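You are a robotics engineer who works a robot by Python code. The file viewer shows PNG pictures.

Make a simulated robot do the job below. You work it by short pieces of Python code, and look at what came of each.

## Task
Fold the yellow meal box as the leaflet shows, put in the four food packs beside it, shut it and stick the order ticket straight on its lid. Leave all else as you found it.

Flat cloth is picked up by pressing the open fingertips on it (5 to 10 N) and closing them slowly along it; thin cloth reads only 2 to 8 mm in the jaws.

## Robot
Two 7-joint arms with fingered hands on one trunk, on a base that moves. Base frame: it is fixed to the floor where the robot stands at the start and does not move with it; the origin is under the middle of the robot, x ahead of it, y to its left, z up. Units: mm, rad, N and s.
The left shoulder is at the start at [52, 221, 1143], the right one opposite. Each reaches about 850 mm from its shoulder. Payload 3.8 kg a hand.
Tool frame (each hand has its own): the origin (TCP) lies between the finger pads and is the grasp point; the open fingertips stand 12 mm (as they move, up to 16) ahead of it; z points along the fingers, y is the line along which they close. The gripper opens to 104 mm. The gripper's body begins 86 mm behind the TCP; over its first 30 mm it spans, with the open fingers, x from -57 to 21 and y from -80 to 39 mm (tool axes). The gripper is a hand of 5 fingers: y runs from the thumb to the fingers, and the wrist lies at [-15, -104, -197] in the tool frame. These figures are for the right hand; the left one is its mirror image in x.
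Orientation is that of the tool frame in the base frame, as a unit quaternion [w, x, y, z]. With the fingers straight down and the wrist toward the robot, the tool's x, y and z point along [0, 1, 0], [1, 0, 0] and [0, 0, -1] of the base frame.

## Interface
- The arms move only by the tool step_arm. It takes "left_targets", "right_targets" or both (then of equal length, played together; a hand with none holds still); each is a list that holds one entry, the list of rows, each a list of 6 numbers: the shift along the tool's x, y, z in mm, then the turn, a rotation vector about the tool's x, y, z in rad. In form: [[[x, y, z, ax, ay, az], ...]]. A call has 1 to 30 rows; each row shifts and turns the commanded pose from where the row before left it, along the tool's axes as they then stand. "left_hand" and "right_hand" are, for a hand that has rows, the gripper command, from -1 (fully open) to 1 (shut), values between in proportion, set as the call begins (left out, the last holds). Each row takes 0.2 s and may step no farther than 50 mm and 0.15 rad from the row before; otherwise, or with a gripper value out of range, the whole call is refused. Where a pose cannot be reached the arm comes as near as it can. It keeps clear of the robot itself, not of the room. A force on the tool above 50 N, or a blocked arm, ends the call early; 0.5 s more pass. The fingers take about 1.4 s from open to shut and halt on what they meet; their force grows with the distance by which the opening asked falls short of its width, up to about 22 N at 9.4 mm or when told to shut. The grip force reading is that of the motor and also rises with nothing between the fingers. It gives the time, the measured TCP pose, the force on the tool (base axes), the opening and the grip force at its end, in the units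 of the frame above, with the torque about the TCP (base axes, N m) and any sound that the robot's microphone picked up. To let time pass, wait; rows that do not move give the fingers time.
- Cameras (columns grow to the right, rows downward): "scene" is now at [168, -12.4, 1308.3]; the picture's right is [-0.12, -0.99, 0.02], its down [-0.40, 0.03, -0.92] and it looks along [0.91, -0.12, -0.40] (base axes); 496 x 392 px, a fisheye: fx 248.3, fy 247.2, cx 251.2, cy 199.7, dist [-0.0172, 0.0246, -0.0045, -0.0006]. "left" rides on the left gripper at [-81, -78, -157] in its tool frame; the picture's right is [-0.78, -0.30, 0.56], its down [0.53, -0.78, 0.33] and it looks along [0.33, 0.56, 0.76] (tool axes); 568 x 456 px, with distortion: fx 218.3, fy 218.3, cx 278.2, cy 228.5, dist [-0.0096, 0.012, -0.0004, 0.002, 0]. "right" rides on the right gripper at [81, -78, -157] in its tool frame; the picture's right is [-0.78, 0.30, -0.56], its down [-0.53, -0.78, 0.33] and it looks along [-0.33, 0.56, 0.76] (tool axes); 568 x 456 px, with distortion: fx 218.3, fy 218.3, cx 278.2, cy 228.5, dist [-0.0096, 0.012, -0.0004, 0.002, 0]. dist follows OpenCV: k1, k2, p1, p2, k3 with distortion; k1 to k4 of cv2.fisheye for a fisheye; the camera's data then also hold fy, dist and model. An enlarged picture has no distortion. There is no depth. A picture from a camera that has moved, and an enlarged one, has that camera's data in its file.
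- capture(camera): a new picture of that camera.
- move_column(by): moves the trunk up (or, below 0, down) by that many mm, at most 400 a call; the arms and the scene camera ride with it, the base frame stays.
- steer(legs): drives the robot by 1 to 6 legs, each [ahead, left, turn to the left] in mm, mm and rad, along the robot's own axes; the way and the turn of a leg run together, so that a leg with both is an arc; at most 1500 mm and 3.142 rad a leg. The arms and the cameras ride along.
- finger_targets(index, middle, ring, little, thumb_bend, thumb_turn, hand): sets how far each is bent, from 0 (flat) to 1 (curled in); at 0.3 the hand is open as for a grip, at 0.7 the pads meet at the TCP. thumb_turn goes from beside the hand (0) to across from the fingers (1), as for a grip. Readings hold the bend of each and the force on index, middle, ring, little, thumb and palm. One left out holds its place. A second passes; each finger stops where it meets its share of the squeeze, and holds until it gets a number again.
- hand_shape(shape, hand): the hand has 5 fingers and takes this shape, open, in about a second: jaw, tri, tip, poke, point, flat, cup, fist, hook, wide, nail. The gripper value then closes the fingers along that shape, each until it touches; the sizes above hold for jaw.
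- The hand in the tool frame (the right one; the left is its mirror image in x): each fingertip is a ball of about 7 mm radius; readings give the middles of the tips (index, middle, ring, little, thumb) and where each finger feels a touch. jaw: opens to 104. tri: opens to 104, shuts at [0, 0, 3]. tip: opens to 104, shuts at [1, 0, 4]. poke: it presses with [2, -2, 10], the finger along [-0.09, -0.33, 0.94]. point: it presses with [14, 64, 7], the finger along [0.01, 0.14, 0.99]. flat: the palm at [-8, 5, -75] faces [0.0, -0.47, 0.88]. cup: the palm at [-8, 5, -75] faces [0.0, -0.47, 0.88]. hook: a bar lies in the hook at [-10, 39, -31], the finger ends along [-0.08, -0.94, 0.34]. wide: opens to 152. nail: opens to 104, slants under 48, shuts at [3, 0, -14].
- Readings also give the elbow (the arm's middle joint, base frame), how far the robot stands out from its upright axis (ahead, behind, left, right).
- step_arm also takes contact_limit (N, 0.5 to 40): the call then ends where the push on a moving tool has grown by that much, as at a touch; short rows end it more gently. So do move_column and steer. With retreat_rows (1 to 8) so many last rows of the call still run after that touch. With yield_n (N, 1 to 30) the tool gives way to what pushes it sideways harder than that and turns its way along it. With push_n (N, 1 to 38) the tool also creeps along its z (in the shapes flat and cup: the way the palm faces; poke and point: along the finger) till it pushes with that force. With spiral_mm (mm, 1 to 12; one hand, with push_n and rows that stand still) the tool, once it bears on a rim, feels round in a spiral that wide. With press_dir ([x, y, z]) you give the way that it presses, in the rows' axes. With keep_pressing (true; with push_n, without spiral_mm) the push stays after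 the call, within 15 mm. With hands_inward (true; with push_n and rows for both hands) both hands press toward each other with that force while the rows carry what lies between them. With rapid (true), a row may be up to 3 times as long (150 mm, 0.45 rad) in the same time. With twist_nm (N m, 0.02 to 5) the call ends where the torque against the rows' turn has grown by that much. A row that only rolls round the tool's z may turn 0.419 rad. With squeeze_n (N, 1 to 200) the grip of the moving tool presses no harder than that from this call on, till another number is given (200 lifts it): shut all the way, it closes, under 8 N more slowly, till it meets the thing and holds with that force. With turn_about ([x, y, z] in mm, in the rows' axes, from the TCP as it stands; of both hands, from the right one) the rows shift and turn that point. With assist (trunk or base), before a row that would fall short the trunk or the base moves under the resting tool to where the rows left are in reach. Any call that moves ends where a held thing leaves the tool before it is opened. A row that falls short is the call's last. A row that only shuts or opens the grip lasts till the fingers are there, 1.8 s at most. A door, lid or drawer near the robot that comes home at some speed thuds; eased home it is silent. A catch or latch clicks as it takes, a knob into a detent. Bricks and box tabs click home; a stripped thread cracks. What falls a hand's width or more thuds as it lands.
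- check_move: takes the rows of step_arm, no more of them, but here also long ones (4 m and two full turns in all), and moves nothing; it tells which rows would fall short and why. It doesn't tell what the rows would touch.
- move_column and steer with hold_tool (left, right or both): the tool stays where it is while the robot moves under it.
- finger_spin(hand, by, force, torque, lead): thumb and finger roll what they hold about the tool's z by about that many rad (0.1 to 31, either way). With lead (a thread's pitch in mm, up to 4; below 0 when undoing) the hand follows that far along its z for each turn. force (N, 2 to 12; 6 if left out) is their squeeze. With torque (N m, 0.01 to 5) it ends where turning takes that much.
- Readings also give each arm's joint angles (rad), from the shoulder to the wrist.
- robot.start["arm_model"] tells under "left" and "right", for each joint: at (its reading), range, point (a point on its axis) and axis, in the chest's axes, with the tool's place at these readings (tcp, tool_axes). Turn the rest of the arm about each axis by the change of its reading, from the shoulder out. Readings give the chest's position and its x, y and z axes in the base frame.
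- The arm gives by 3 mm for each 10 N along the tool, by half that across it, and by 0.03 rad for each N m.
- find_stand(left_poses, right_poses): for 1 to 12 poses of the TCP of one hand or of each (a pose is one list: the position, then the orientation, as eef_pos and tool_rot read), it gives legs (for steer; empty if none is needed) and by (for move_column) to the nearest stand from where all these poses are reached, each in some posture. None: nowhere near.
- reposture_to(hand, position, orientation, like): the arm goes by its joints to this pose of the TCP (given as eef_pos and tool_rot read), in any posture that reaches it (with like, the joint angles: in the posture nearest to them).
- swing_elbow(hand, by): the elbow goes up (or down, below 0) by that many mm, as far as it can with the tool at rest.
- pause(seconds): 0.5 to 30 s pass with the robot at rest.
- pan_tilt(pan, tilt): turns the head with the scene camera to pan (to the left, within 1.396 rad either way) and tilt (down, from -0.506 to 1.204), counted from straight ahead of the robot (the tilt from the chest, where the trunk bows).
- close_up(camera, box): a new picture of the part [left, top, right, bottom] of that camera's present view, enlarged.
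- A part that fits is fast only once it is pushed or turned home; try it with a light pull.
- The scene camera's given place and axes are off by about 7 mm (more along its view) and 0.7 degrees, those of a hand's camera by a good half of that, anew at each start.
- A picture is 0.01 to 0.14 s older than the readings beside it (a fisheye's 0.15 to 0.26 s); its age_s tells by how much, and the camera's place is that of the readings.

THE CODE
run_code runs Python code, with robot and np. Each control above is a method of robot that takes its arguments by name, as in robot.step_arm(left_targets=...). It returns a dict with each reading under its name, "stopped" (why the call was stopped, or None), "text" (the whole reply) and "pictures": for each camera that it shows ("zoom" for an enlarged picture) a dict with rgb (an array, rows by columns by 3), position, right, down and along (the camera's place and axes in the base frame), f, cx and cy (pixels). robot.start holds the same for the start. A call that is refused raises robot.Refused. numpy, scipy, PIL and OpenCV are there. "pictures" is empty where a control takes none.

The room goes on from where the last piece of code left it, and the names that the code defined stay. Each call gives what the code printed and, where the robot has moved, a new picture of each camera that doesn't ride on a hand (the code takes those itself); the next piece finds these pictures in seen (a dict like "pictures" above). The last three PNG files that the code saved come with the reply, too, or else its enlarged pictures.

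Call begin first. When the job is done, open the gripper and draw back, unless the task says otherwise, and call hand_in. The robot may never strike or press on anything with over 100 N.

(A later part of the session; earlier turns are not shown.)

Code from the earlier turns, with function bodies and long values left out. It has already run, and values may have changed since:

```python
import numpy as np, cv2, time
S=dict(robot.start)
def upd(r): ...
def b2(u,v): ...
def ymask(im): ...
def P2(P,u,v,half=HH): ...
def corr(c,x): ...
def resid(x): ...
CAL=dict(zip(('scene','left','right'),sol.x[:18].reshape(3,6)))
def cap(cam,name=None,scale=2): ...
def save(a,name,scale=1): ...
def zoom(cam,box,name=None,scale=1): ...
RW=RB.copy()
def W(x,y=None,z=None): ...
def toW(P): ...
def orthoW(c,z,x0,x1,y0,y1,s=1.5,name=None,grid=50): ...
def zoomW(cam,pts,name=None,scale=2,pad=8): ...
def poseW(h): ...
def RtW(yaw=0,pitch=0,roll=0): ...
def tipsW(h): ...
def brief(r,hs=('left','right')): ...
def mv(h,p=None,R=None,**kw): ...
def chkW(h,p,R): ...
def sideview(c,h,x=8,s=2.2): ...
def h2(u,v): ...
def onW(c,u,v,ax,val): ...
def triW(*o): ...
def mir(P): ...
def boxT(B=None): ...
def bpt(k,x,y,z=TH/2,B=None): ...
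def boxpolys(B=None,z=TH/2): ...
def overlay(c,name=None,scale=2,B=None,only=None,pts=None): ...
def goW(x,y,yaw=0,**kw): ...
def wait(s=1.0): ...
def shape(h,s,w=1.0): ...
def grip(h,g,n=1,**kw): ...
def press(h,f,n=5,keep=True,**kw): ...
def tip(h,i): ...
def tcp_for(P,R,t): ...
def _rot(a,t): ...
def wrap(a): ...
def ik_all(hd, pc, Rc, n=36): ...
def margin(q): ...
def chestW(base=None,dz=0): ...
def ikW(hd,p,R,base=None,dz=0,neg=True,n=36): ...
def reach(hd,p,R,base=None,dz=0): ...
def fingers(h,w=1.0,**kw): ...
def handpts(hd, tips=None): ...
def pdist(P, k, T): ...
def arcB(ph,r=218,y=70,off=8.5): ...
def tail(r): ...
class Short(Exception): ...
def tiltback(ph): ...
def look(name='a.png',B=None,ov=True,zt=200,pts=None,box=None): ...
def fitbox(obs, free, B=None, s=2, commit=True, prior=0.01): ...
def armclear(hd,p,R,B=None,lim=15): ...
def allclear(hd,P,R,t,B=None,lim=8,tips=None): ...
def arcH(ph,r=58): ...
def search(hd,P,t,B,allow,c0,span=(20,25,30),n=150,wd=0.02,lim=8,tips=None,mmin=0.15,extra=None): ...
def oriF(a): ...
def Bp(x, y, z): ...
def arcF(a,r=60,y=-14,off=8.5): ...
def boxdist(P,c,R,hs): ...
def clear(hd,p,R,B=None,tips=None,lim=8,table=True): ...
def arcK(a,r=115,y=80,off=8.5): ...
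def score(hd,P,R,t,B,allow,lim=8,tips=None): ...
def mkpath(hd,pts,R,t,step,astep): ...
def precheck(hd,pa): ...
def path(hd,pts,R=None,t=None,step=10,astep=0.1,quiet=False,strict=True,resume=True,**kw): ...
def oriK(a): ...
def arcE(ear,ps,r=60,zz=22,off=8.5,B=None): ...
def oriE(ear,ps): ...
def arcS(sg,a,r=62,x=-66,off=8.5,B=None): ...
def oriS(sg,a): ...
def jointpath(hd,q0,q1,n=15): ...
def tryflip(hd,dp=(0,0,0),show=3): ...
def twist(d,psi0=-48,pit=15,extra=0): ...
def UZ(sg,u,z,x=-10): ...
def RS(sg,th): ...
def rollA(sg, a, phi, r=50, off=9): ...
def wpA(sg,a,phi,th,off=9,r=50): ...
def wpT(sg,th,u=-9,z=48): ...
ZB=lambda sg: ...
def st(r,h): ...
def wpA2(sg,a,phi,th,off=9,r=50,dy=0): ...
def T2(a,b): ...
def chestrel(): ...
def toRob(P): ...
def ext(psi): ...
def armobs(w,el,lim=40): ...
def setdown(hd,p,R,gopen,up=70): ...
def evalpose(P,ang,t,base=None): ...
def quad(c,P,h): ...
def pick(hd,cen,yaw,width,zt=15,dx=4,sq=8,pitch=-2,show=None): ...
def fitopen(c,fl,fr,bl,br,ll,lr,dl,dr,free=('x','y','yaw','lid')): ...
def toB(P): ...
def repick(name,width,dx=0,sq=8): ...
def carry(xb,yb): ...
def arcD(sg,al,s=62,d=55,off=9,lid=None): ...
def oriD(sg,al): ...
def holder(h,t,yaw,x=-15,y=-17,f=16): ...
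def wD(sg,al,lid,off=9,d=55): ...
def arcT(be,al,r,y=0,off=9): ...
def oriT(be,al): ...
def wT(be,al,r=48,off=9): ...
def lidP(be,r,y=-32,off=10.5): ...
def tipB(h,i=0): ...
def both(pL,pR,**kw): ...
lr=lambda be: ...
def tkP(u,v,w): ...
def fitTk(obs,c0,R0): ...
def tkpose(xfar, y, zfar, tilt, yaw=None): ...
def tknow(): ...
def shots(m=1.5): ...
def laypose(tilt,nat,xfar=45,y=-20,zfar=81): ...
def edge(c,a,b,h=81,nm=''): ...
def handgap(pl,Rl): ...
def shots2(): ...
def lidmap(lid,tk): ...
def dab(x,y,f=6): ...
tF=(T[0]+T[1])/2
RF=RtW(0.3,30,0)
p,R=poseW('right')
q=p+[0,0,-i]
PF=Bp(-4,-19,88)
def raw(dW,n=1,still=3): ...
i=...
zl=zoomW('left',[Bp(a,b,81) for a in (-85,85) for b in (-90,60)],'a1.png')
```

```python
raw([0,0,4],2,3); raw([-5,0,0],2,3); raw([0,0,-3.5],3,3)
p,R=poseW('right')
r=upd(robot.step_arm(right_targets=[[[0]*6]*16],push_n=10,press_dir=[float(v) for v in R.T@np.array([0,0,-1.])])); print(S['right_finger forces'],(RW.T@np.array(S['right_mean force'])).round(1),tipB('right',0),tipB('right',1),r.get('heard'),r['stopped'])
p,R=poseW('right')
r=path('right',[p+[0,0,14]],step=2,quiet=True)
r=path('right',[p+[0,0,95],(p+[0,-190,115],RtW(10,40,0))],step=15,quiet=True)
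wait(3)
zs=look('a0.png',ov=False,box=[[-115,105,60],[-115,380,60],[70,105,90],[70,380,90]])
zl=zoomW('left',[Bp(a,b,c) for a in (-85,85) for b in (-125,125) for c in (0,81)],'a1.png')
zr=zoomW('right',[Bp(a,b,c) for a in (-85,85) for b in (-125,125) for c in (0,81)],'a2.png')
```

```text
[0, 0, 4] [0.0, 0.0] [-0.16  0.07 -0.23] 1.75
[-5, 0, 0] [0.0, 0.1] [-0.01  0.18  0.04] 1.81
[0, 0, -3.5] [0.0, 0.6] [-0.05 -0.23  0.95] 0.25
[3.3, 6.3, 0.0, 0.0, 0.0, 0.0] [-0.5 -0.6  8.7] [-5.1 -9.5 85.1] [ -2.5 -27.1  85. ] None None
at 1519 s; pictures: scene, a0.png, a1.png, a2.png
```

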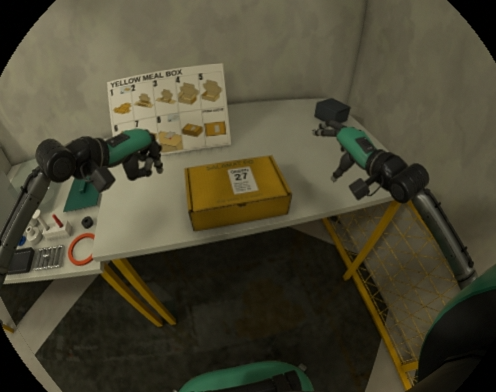

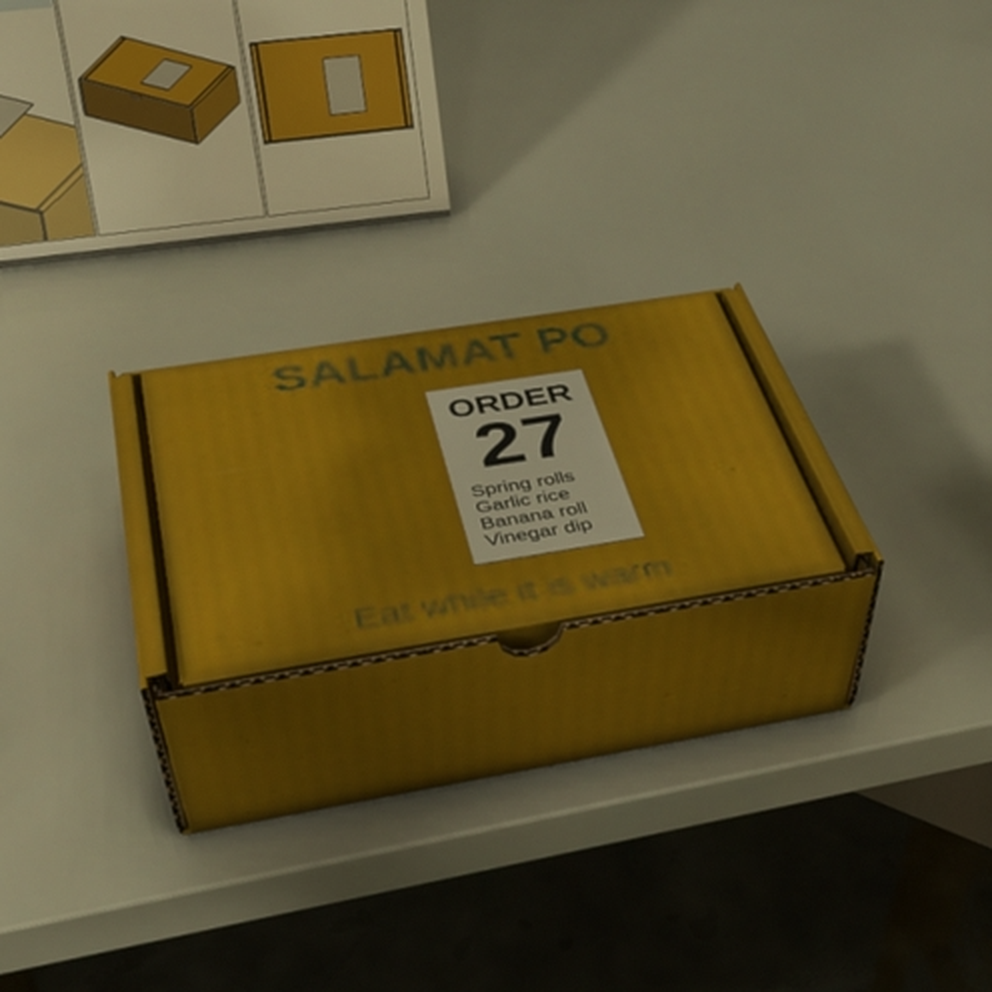

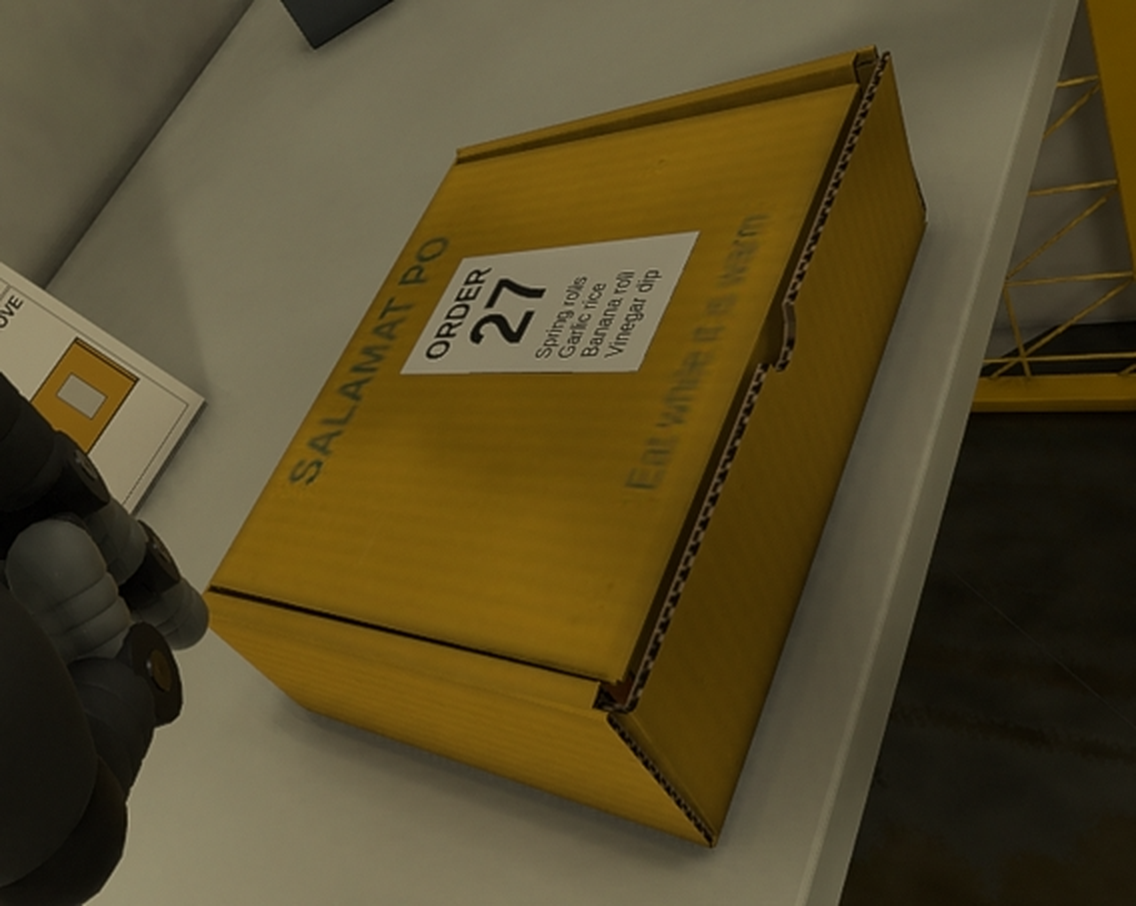

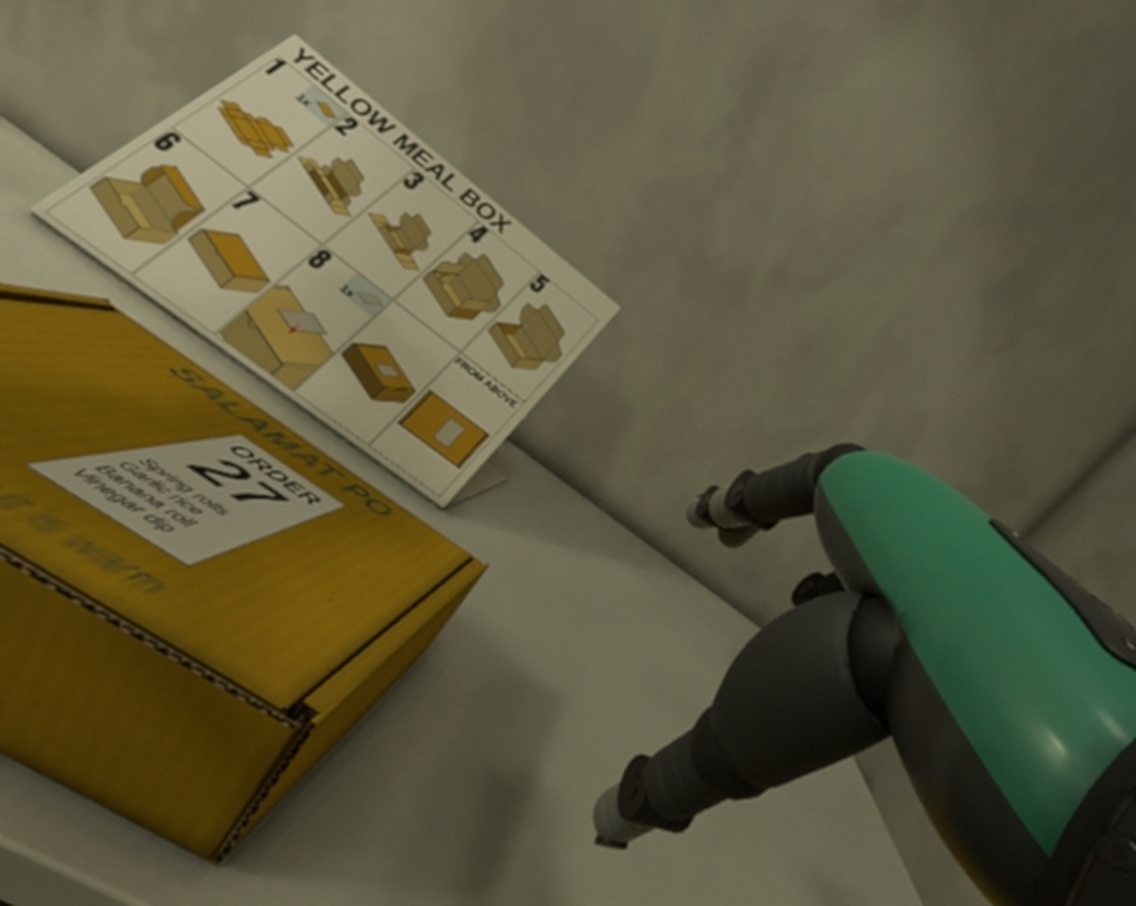

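```python
print('start base in W',toW([0,0,0]).round())
top=[T2((zs,162,699),(zl,630,713)),T2((zs,188,834),(zl,716,848)),T2((zs,876,573),(zl,888,55)),T2((zs,851,707),(zl,926,222))]
print([toB(t[0]).round(1) for t in top],[t[1] for t in top])
for h in ('left','right'):
    p,R=poseW(h); path(h,[p+[0,0,35]],step=20,quiet=True)
shape('left','jaw',1.0); shape('right','jaw',1.0)
upd(robot.step_arm(left_targets=[[[0]*6]*3],right_targets=[[[0]*6]*3],left_hand=-1,right_hand=-1))
upd(robot.pan_tilt(pan=-0.2,tilt=0.62)); upd(robot.pause(seconds=10))
c0=dict(robot.start['pictures']['scene']); c0['cam']='scene'; c0=corr(c0,CAL['scene'])
c1=cap('scene')
pts=[(248,200,2),(248,630,2),(389,200,267),(389,630,267),(407.6,-201.2,0),(309.2,-245.6,0),(355.4,-352.3,0)]
overlay(c0,'a0.png',only=[],pts=pts); overlay(c1,'a1.png',only=[],pts=pts)
```

```text
start base in W [-697.   12. -779.]
[array([-79.5, 119. ,  76.1]), array([-75.7, 121.8,  -1. ]), array([ -82.3, -120.5,   79. ]), array([ -77.8, -123.7,    2.4])] [[0.3, 0.3], [0.1, 0.1], [0.1, 0.1], [0.5, 0.5]]
left jaw [[-6.6, 53.4, 4.0], [12.3, 59.0, 4.4], [28.3, 60.3, 0.7], [42.9, 57.6, -19.2], [-0.5, -59.4, 2.6]]
right jaw [[5.9, 55.9, 3.7], [-11.9, 58.8, 4.4], [-26.7, 59.7, -0.9], [-43.5, 58.3, -18.8], [0.1, -60.1, 1.8]]
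at 1539 s; pictures: scene, a0.png, a1.png
```

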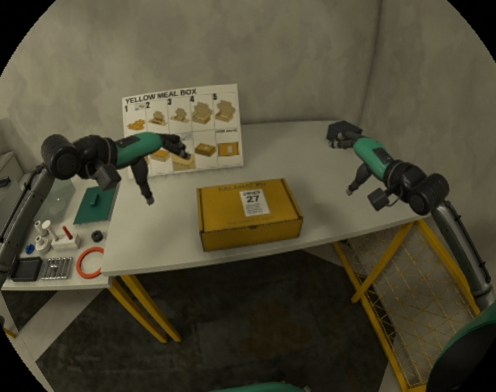

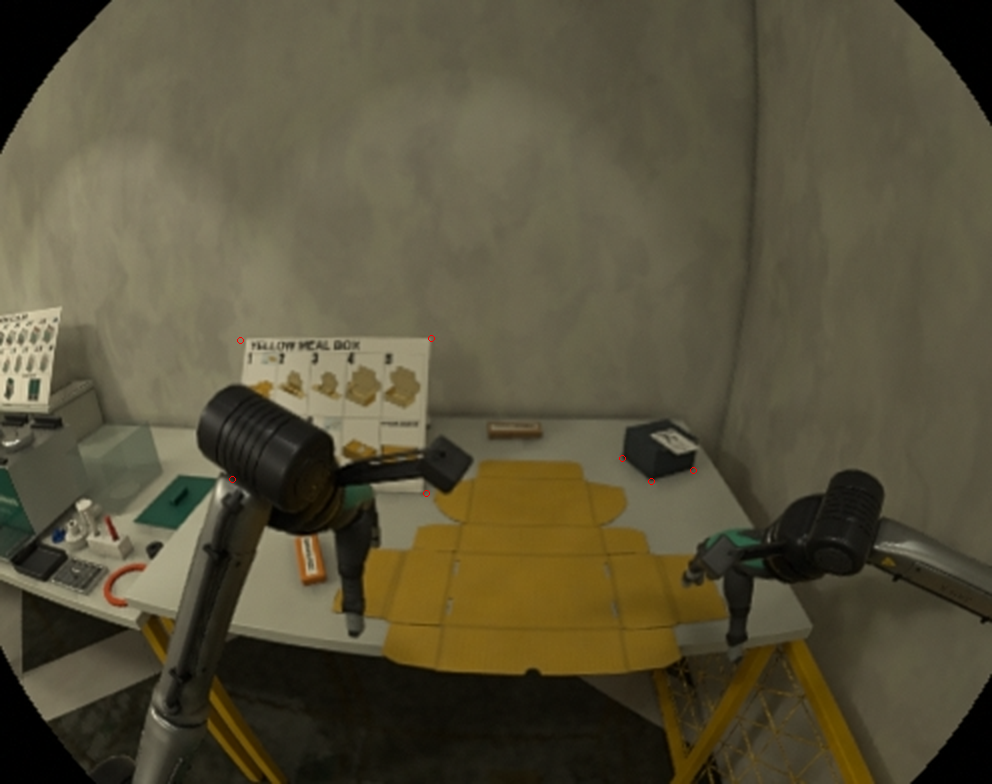

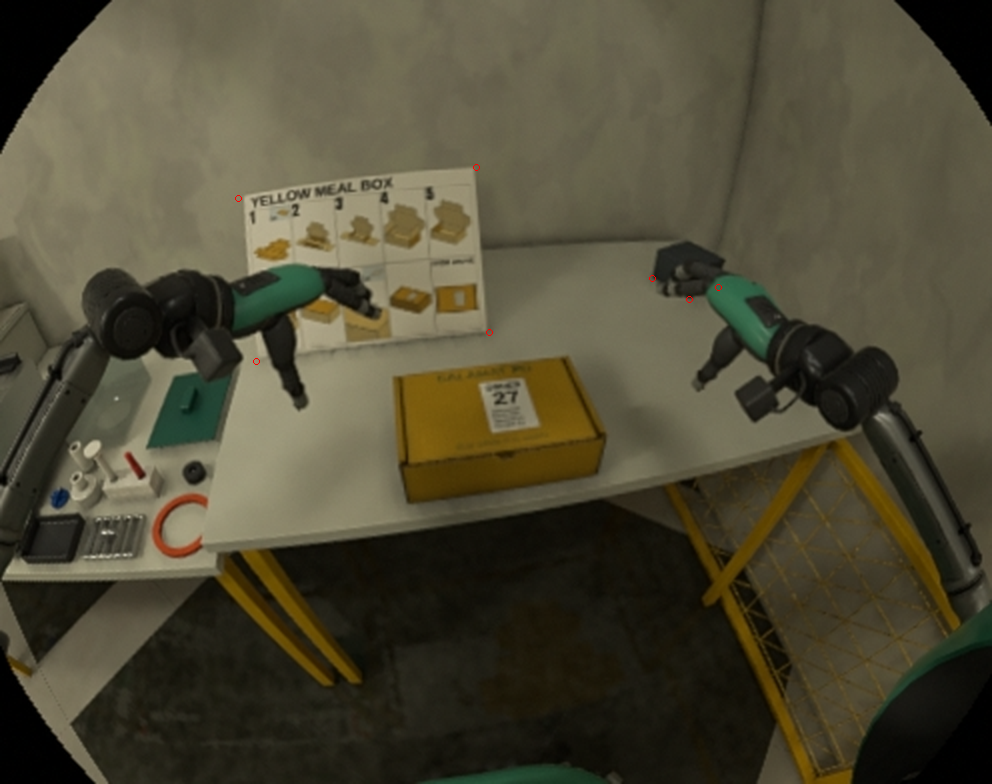

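```python
goW(-700,340,0); upd(robot.pause(seconds=5))
zs=look('a0.png',ov=False,box=[[-115,105,60],[-115,380,60],[70,105,90],[70,380,90]])
print(poseW('left')[0],poseW('right')[0],S['left_width'],S['right_width'])
```

```text
base [-700.2  338.4] -0.2 None []
[-145.326  404.145  222.5  ] [-152.488   28.727  208.2  ] 97.5 102.2
at 1550 s; pictures: scene, a0.png
```

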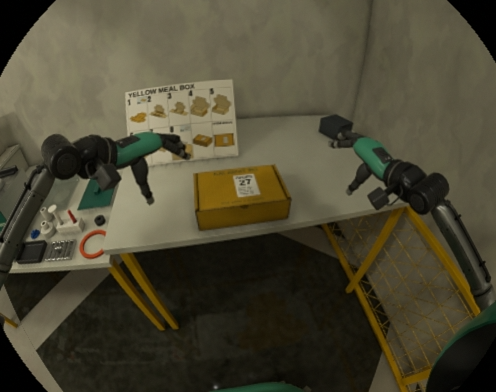

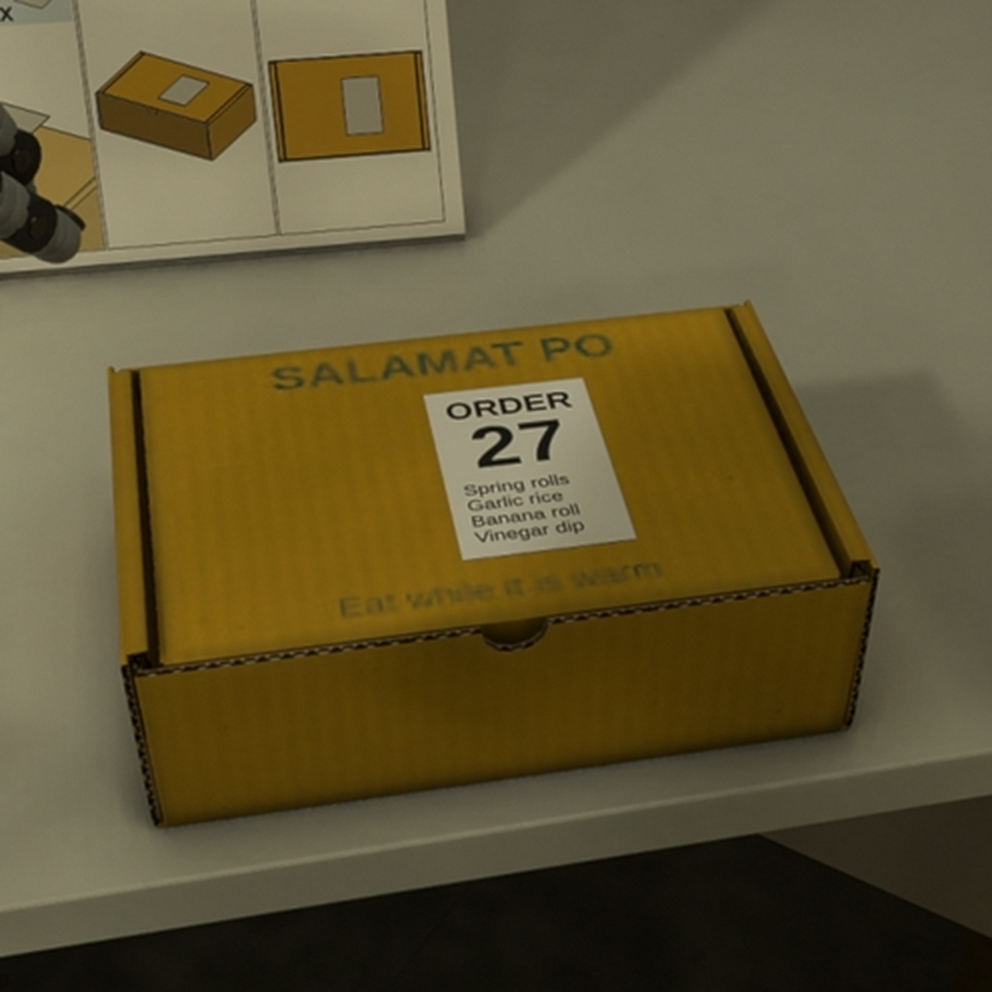

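Request:
hand_in()

```text
Handed in.
```

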